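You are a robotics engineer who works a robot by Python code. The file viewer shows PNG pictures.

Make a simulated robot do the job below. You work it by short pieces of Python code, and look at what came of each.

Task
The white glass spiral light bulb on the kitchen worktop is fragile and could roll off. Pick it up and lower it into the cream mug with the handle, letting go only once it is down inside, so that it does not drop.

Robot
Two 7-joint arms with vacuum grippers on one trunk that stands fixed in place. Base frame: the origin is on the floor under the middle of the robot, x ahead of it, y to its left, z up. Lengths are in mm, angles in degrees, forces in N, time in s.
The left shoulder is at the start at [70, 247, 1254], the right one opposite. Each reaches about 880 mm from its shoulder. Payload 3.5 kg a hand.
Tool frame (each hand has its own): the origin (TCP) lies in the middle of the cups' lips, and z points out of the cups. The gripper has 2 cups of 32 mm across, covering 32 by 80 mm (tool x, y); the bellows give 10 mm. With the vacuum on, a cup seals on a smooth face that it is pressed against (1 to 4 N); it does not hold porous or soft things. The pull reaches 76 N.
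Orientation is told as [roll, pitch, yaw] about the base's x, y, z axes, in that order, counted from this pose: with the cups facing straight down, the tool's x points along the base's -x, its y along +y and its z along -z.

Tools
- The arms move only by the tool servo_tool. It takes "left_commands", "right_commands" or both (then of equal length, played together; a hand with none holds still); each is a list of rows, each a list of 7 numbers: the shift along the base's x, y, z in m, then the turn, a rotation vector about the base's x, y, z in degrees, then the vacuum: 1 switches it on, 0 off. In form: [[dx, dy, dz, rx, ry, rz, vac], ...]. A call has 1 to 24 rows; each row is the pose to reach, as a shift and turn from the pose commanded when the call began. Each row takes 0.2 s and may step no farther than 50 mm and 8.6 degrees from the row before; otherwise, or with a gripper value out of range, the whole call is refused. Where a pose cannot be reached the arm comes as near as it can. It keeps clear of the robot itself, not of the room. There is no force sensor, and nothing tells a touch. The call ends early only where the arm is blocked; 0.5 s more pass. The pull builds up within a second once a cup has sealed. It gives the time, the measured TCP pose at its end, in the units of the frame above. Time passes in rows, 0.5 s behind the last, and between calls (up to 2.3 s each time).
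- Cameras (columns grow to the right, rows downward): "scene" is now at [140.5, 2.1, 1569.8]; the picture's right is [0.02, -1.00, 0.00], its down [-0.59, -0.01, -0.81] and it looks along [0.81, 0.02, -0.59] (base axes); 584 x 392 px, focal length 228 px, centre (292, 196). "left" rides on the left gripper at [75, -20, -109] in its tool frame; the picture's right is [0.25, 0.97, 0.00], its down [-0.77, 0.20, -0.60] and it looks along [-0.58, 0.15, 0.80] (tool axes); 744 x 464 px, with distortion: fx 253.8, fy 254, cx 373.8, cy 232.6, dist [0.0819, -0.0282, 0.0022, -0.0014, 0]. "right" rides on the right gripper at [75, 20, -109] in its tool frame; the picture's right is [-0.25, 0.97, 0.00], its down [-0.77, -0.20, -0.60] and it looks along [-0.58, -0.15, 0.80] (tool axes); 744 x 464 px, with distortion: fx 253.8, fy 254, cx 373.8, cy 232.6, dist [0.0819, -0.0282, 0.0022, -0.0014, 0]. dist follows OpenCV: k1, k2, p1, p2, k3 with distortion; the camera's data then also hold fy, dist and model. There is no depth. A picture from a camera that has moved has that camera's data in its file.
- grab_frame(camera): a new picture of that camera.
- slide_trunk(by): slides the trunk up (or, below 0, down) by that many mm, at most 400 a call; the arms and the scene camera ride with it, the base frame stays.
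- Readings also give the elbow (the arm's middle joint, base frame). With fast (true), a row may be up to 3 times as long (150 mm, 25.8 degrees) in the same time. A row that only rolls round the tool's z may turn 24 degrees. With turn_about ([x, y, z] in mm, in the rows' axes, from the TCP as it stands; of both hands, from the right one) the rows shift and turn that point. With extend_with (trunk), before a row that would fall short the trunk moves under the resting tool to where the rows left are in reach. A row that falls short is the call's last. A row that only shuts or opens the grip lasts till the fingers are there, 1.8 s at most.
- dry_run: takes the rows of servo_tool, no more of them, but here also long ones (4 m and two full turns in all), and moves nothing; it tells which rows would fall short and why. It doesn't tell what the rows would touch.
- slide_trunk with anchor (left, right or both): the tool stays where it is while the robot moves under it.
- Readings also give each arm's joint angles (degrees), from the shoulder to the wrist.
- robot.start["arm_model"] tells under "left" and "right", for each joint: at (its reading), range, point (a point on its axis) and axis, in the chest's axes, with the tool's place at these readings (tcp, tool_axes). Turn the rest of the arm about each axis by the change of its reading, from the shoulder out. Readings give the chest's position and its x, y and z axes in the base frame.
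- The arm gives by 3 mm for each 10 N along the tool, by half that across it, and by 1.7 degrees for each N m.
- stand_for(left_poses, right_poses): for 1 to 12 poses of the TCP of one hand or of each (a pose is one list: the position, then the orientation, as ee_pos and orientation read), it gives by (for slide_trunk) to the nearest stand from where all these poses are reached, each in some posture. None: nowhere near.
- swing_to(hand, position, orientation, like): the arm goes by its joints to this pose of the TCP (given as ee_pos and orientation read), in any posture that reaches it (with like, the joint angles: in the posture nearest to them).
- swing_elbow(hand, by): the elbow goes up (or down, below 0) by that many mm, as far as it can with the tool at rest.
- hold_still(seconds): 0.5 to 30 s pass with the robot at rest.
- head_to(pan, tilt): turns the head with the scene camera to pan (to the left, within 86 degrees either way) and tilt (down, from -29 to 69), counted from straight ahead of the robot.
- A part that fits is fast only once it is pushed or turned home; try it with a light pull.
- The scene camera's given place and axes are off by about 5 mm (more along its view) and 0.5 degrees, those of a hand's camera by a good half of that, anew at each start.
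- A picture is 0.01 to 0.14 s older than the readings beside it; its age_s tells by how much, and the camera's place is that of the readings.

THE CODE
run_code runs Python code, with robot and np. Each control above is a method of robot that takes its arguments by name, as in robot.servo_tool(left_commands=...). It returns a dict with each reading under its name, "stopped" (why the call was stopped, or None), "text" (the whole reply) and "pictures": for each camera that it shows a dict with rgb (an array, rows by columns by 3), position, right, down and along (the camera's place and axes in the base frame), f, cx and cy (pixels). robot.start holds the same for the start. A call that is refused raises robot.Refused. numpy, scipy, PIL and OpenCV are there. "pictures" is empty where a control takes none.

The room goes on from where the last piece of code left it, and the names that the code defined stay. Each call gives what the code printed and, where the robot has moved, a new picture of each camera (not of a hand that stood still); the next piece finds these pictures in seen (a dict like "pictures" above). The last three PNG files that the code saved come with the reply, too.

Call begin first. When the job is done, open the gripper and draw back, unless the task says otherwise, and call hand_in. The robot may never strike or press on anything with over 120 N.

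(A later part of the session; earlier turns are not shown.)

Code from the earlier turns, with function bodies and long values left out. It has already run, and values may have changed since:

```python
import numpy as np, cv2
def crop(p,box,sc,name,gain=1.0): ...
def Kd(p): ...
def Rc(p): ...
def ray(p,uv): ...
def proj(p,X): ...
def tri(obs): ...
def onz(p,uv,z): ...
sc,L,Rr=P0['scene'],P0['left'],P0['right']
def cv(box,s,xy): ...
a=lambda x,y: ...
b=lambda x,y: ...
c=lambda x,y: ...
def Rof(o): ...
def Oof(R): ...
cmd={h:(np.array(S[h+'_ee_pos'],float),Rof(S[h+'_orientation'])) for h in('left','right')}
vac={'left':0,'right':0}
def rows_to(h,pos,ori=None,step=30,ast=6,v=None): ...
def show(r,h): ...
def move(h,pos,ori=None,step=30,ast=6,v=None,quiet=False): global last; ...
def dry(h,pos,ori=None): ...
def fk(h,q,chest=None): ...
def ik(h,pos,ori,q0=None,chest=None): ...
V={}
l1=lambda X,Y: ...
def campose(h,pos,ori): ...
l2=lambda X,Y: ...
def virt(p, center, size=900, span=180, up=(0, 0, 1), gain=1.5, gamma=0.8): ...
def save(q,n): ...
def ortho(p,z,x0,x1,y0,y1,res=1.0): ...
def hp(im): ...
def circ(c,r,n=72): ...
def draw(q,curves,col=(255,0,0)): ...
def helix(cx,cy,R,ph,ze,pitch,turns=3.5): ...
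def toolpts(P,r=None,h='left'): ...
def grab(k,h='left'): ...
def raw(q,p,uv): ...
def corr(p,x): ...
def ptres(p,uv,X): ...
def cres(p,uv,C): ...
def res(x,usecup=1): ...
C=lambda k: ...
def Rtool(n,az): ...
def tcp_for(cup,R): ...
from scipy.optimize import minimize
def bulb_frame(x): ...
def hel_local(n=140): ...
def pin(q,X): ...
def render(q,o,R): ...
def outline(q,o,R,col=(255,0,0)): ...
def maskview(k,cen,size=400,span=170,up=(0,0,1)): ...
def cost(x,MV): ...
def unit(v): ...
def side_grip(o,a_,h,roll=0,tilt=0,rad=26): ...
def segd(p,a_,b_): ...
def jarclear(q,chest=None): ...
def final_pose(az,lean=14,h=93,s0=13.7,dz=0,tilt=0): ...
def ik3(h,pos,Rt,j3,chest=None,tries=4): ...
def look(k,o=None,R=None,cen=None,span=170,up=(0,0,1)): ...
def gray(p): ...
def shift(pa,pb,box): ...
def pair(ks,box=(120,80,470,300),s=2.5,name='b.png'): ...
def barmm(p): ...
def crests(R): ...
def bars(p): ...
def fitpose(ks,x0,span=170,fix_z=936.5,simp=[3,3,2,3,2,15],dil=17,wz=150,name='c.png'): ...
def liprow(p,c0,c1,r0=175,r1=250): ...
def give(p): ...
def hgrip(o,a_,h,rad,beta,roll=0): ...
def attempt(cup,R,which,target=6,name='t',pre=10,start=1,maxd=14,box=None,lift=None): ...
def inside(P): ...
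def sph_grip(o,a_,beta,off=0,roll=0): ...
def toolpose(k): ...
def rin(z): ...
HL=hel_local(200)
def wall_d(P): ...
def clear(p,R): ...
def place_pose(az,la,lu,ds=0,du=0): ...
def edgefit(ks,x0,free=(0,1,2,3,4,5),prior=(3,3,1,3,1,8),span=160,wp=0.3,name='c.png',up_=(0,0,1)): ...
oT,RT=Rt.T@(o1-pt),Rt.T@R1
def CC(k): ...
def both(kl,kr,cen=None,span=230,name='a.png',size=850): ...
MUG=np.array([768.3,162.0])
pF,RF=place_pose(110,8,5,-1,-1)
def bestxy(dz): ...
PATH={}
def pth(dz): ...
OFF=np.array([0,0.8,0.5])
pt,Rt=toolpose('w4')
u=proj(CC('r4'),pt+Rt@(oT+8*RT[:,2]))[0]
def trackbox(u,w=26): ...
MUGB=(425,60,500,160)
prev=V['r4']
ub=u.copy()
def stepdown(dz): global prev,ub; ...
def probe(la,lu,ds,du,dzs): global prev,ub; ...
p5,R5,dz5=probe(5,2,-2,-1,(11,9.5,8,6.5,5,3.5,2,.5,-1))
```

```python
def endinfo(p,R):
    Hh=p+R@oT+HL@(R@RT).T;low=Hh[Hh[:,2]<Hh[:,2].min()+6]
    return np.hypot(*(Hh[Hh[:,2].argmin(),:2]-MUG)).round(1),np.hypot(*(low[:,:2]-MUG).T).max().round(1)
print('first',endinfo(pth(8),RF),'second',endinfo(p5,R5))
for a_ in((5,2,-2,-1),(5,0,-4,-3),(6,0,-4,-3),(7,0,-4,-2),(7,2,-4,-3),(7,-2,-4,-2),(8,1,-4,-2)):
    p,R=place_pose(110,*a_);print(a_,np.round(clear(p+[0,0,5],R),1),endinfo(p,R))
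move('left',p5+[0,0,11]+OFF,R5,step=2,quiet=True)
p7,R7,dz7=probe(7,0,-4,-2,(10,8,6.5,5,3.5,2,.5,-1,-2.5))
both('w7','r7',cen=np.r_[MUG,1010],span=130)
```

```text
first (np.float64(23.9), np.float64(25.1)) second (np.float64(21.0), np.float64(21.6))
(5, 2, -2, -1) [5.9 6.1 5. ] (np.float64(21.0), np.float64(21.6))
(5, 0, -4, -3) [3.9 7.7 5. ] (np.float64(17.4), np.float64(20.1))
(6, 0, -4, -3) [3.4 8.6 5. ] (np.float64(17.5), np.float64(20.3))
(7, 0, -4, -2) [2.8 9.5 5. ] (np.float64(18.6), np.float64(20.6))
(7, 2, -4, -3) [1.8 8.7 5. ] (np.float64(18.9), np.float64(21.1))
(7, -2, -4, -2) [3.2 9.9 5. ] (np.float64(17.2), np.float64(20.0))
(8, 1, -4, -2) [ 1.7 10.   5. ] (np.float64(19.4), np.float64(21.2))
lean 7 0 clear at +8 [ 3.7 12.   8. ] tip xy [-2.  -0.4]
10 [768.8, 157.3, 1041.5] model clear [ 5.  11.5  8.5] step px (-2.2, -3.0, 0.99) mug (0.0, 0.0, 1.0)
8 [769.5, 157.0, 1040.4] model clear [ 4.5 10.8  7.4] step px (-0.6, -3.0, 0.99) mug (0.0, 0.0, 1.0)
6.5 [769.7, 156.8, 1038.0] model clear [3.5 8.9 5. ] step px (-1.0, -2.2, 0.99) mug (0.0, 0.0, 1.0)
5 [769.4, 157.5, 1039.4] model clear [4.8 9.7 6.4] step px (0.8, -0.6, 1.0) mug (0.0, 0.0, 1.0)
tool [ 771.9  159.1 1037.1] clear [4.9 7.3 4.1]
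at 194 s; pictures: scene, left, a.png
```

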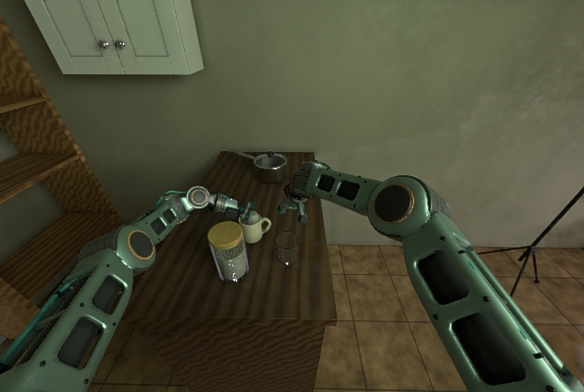

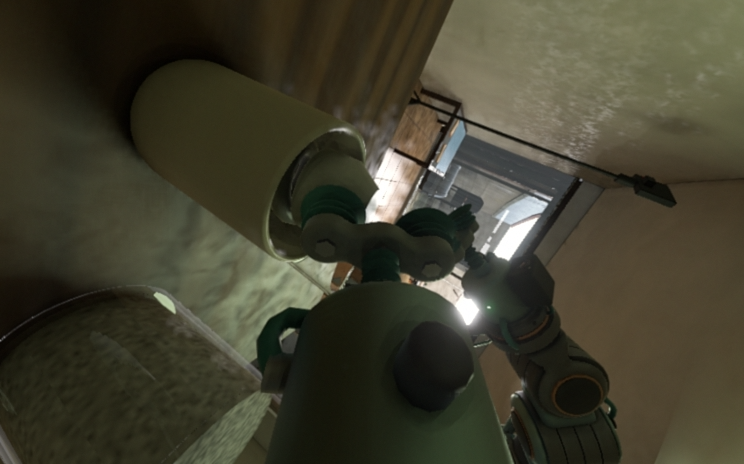

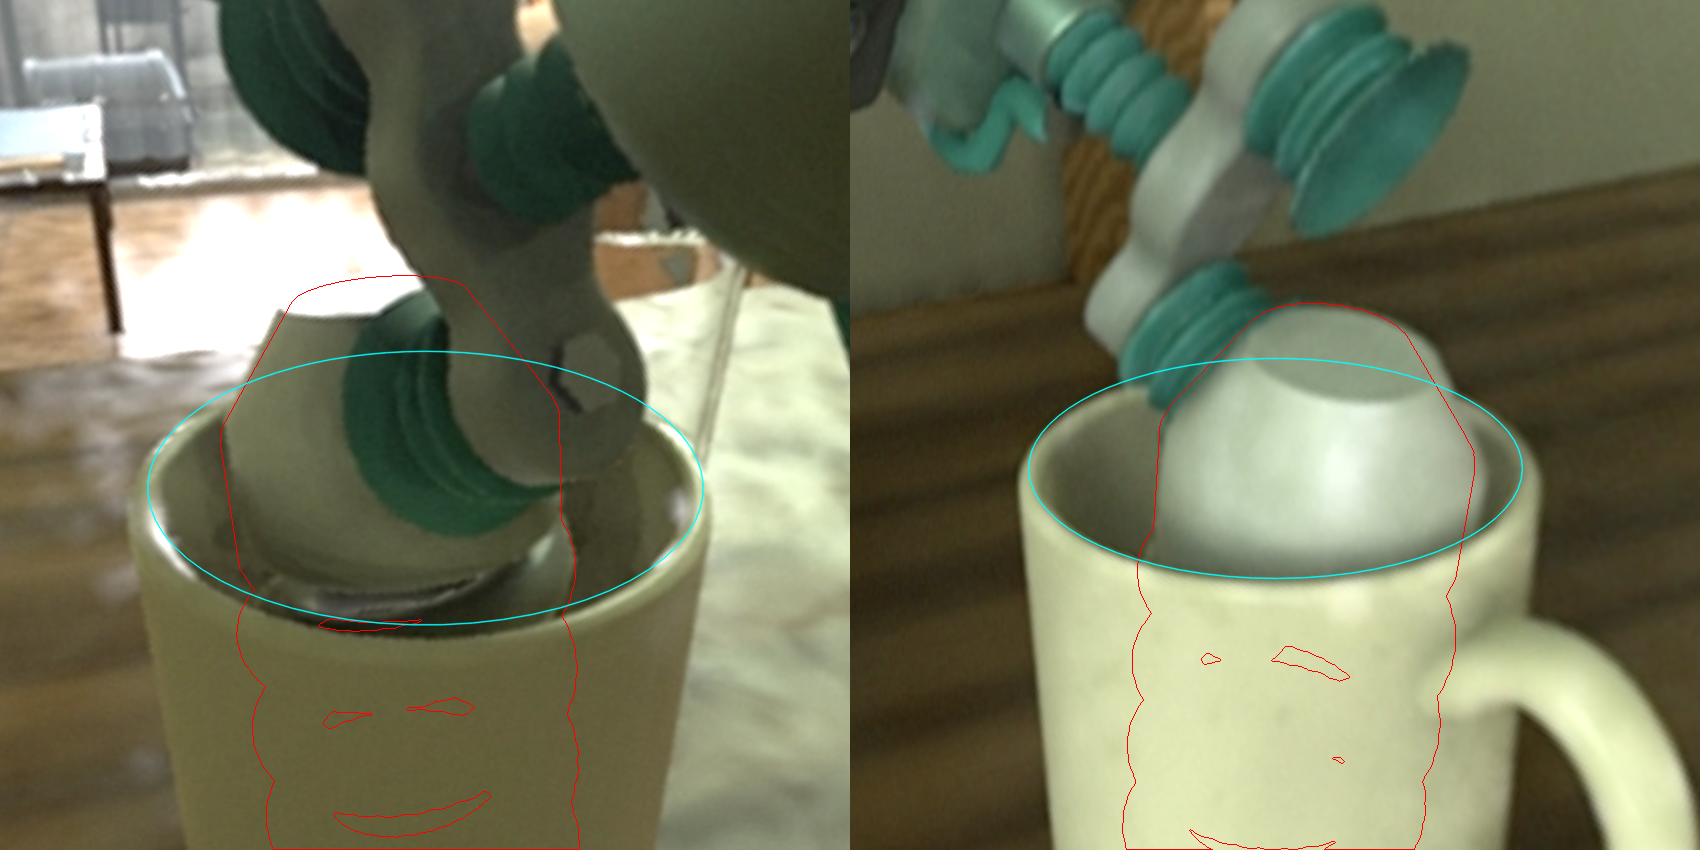

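```python
for a_ in((5,5,-2,-3),(5,5,-2,-2),(5,6,-2,-2),(4,6,-2,-3),(5,4,-2,-3)):
    p,R=place_pose(110,*a_);print(a_,np.round(clear(p+[0,0,5],R),1),endinfo(p,R))
move('left',p7+[0,0,11]+OFF,R7,step=2,quiet=True)
p8,R8,dz8=probe(5,5,-2,-2.5,(10,8,6.5,5,3.5,2,.5,-1))
both('w8','r8',cen=np.r_[MUG,1010],span=130)
```

```text
(5, 5, -2, -3) [3.2 4.6 5. ] (np.float64(21.0), np.float64(21.5))
(5, 5, -2, -2) [3.9 4.7 5. ] (np.float64(22.0), np.float64(22.2))
(5, 6, -2, -2) [3.4 4.1 5. ] (np.float64(22.7), np.float64(22.7))
(4, 6, -2, -3) [3.1 3.3 5. ] (np.float64(21.6), np.float64(21.6))
(5, 4, -2, -3) [3.7 5.1 5. ] (np.float64(20.4), np.float64(21.6))
lean 5 5 clear at +8 [4.2 7.1 8. ] tip xy [0.2 1.2]
10 [761.2, 158.1, 1041.4] model clear [ 3.9  8.7 10.2] step px (-0.6, -2.8, 0.99) mug (0.0, 0.0, 1.0)
8 [762.4, 159.8, 1039.1] model clear [5.6 6.3 7.9] step px (-1.4, -1.8, 0.99) mug (0.0, 0.0, 1.0)
6.5 [762.0, 159.2, 1037.1] model clear [4.6 4.7 5.9] step px (-0.4, -1.6, 1.0) mug (0.0, 0.0, 1.0)
5 [761.7, 159.2, 1036.9] model clear [4.4 4.5 5.6] step px (0.0, -0.4, 1.0) mug (-0.6, 0.0, 1.0)
tool [ 761.9  161.3 1036.5] clear [4.5 3.3 5.4]
at 200 s; pictures: scene, left, a.png
```

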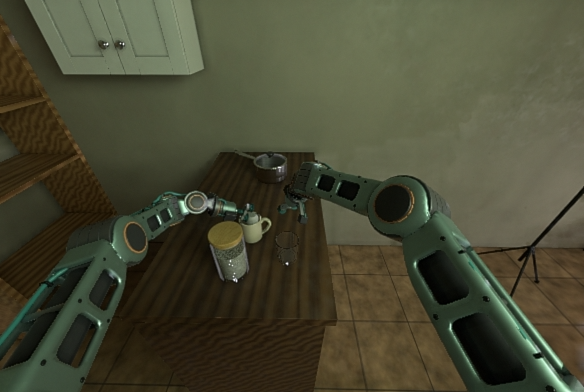

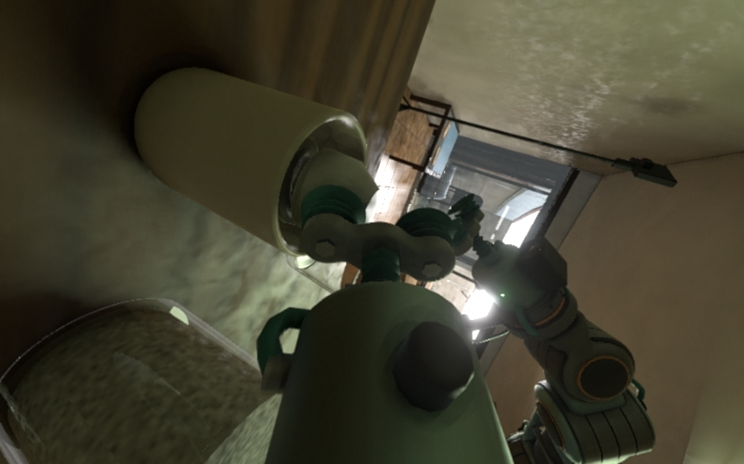

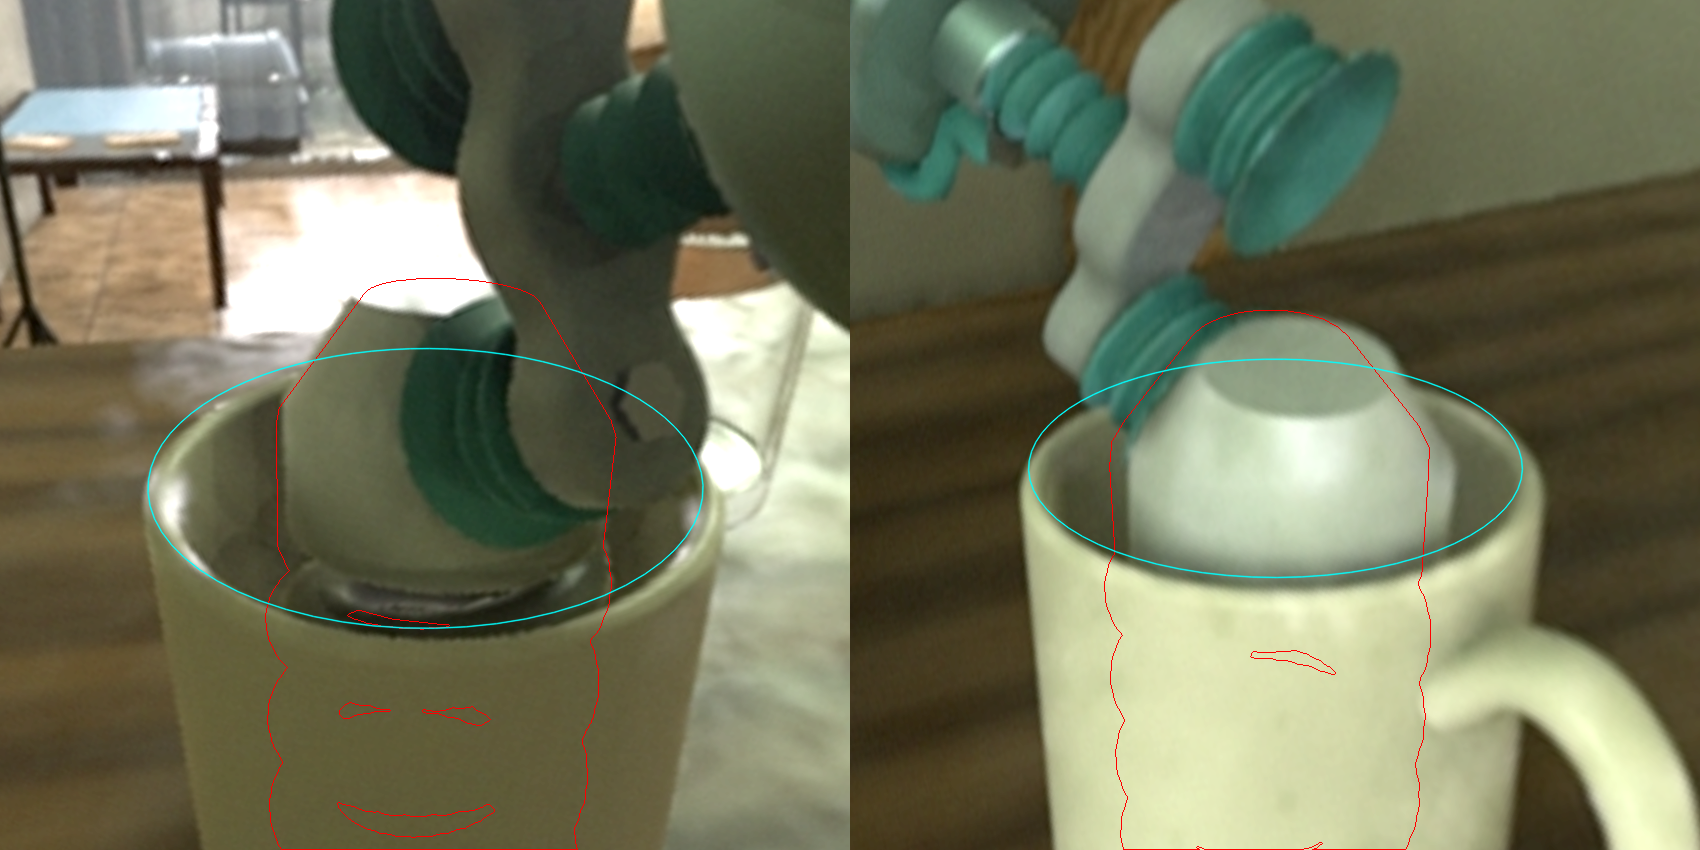

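```python
Pr=p8+[0,0,5.7]+OFF
move('left',Pr,R8,step=1,quiet=True);grab('r9','right')
move('left',Pr,R8,v=0);robot.hold_still(seconds=1.5);grab('r10','right')
bk=unit(-R8[:,2]+[0,0,.25])
print([round(clear(Pr+bk*d,R8)[1],1) for d in(0,5,10,20,30)])
move('left',Pr+bk*12,R8,step=1);grab('r11','right')
move('left',Pr+bk*45+[0,0,15],R8,step=5);grab('r12','right')
save(np.hstack([virt(CC(k),np.r_[MUG,1000],size=480,span=140)['rgb'] for k in('r9','r10','r11','r12')]),'a.png')
print([shift(V['r9'],V[k],trackbox(ub,20)) for k in('r10','r11','r12')],shift(V['r2'],V['r12'],MUGB))
```

```text
t 200.9 stopped None left [760.6, 157.9, 1037.0] [60.8, 4.4, -160.0] J [94.5, 15.3, 10.7, 38.0, -58.1, -28.6, -135.8] elb [416.1, 331.7, 1252.6] chest z 1254.8
[np.float64(5.3), np.float64(6.3), np.float64(7.1), np.float64(9.8), np.float64(16.4)]
t 205.4 stopped None left [759.1, 166.7, 1044.6] [60.8, 4.4, -160.0] J [96.2, 16.0, 9.5, 39.9, -58.9, -28.2, -135.7] elb [413.6, 342.2, 1261.0] chest z 1254.8
t 207.6 stopped None left [747.2, 189.1, 1079.9] [60.9, 4.4, -160.0] J [102.7, 18.1, 5.7, 46.3, -61.3, -27.7, -135.4] elb [405.0, 356.4, 1299.2] chest z 1254.8
[(-0.4, 1.0, 0.98), (14.0, -2.0, 0.92), (14.0, -2.6, 0.92)] (0.0, -0.2, 1.0)
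at 208 s; pictures: scene, left, a.png
```

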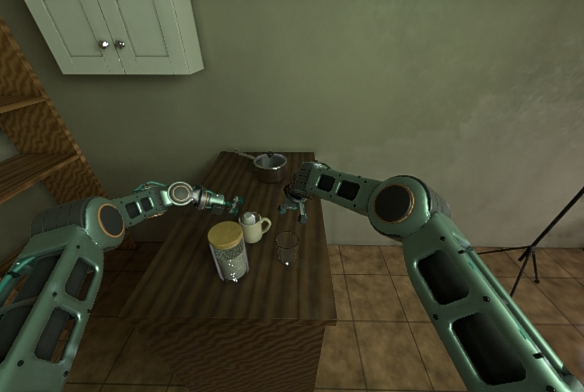

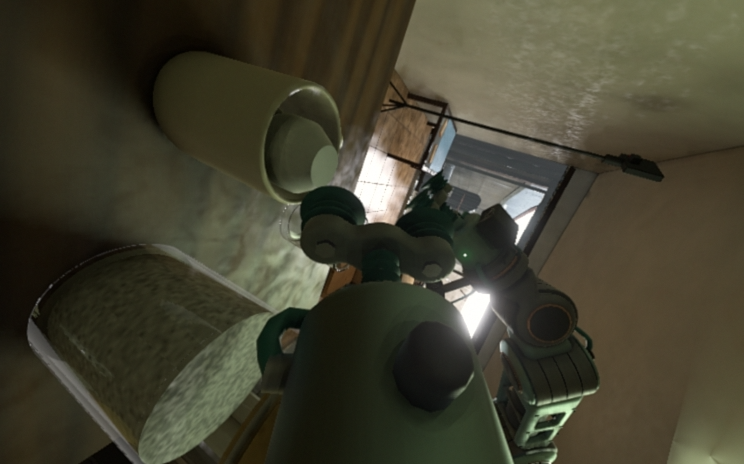

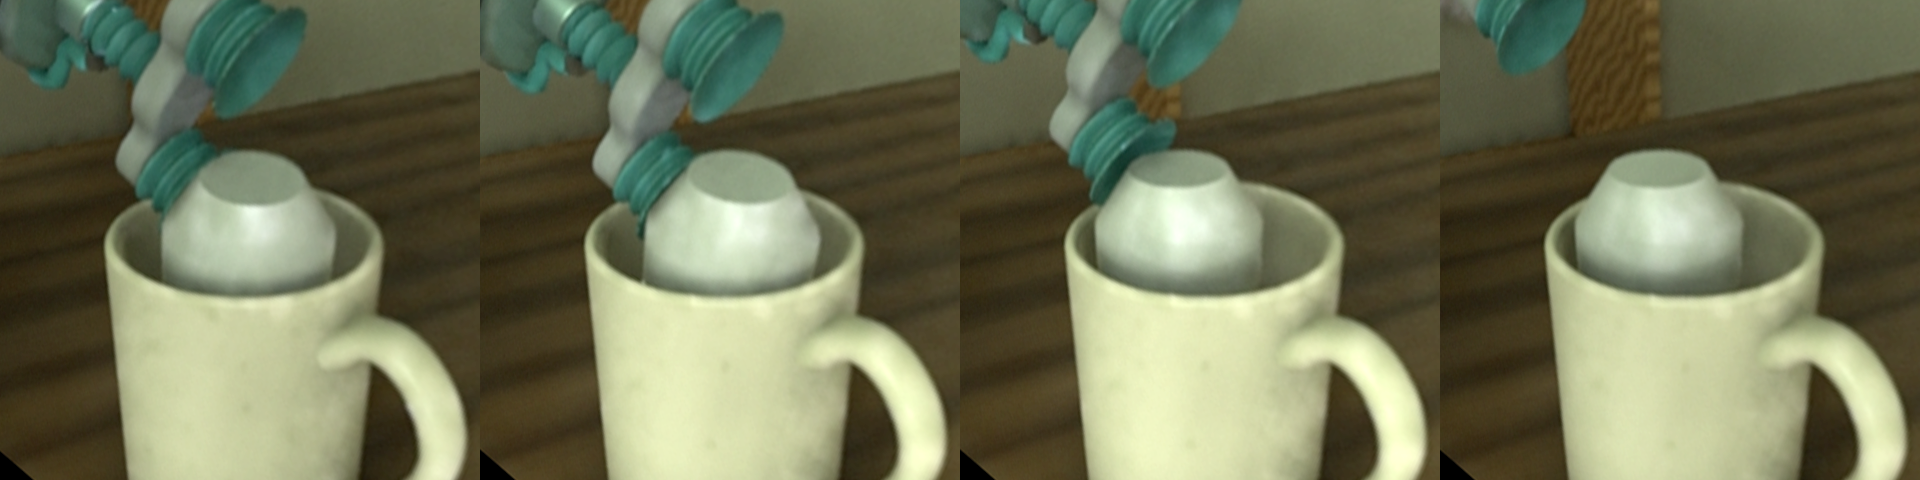

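```python
move('left',[720,290,1190],R8,step=20)
move('left',[600,430,1250],[10,-10,-90],step=25)
robot.hold_still(seconds=8);grab('r13','right');print('bulb drift px',shift(V['r12'],V['r13'],trackbox(ub+[15,-2],22)))
move('right',[720,-20,1170],[0,-30,25],step=20)
move('right',[560,-200,1250],[0,-10,10],step=25)
robot.hold_still(seconds=3)
p=grab('sc','scene')
A=virt(sc,[720,170,980],size=700,span=480);Bq=virt(p,[720,170,980],size=700,span=480)
save(np.hstack([A['rgb'],Bq['rgb']]),'a.png');save(virt(CC('r13'),np.r_[MUG,975],size=700,span=190),'b.png');print(vac)
```

```text
t 209.6 stopped None left [719.4, 290.8, 1187.8] [60.8, 4.4, -160.0] J [113.4, 28.5, 4.4, 46.3, -69.8, -40.3, -128.0] elb [370.4, 415.3, 1350.5] chest z 1254.8
t 212.8 stopped None left [600.7, 430.3, 1249.3] [10.2, -10.1, -90.0] J [146.6, 13.2, -28.2, 76.6, -38.5, -58.3, -84.7] elb [280.3, 343.8, 1526.4] chest z 1254.8
bulb drift px (0.0, 0.0, 1.0)
t 222.7 stopped None right [719.3, -19.9, 1169.2] [0.0, -30.3, 24.8] J [125.3, 0.1, 43.7, 68.2, 35.0, -25.6, -32.7] elb [375.1, -227.3, 1441.6] chest z 1254.3
t 225.5 stopped None right [558.7, -200.3, 1249.9] [0.1, -9.9, 10.0] J [148.4, 19.9, 41.4, 95.7, 55.4, -42.6, -30.0] elb [268.5, -349.5, 1533.9] chest z 1253.0
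{'left': 0, 'right': 0}
at 229 s; pictures: scene, right, left, a.png, b.png
```

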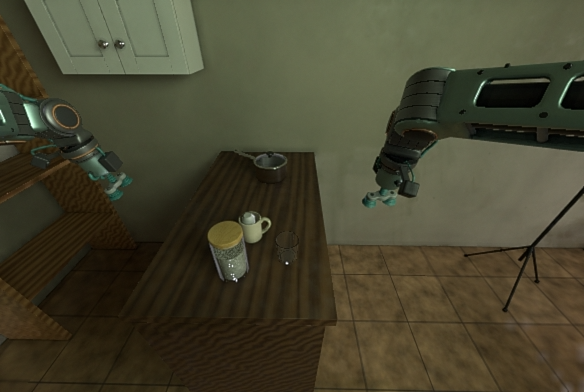

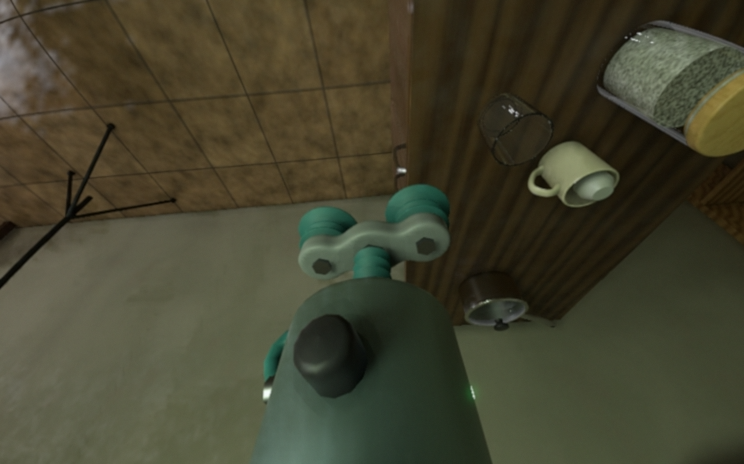

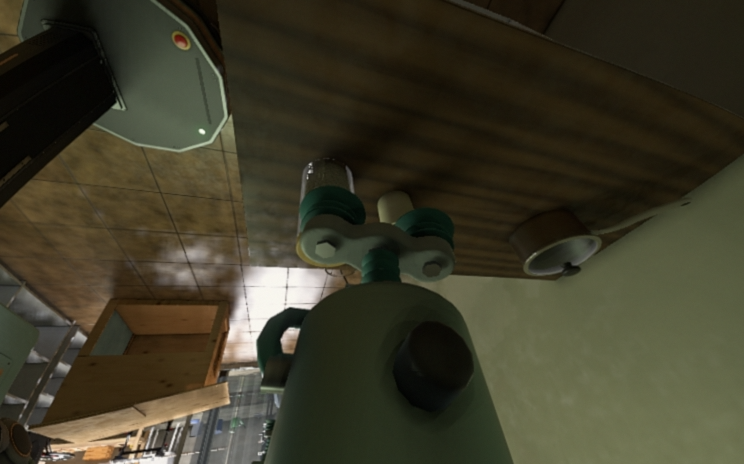

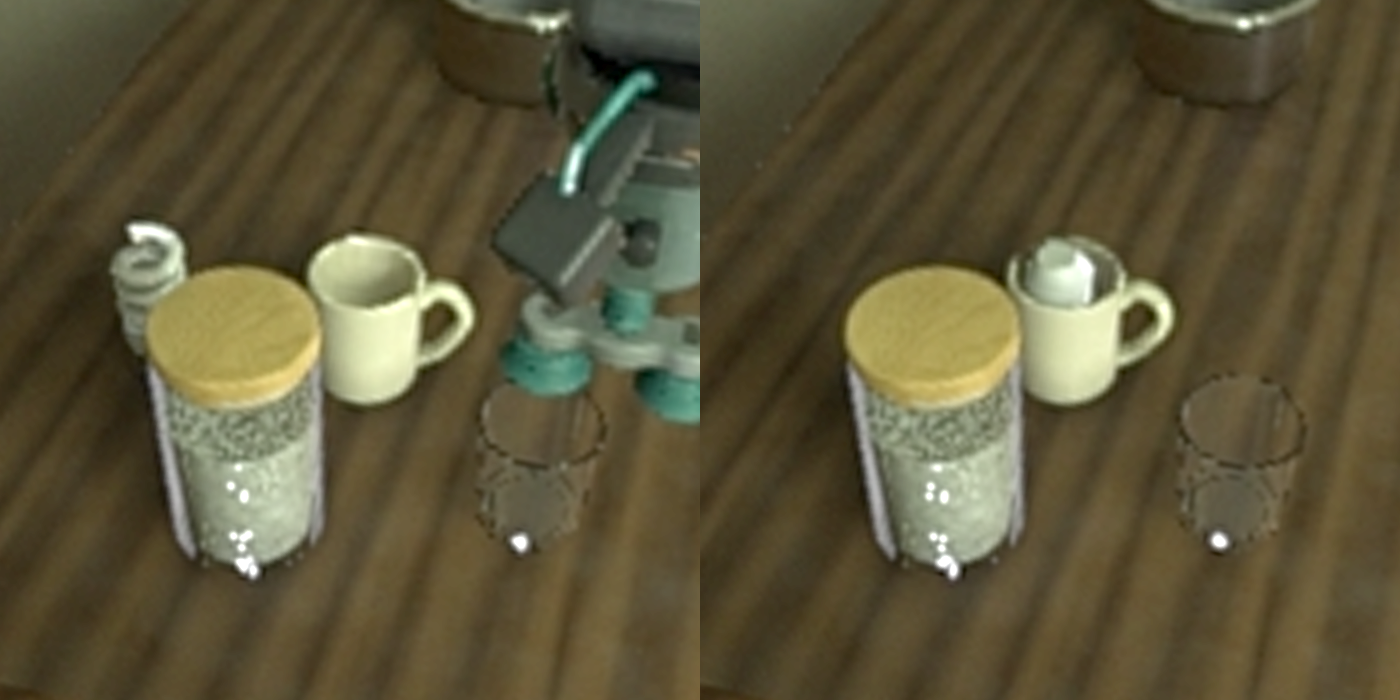

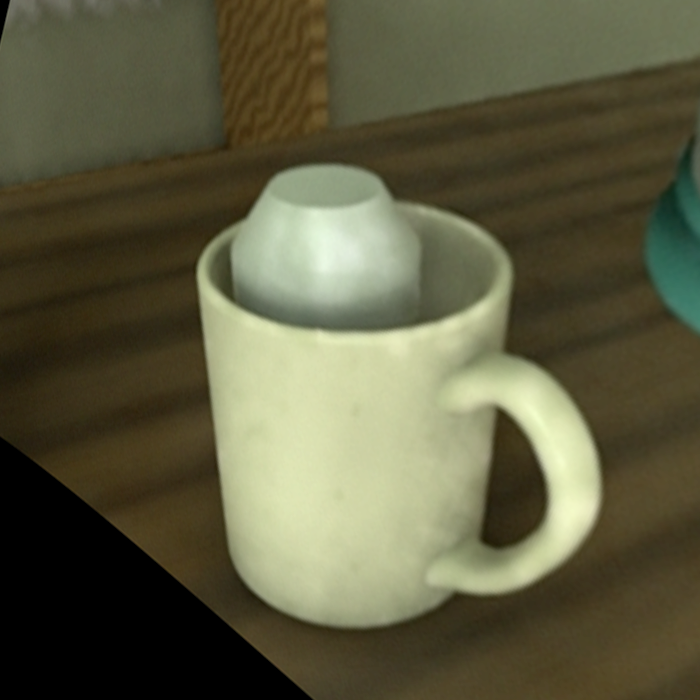

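Request:
hand_in()

```text
Handed in.
```

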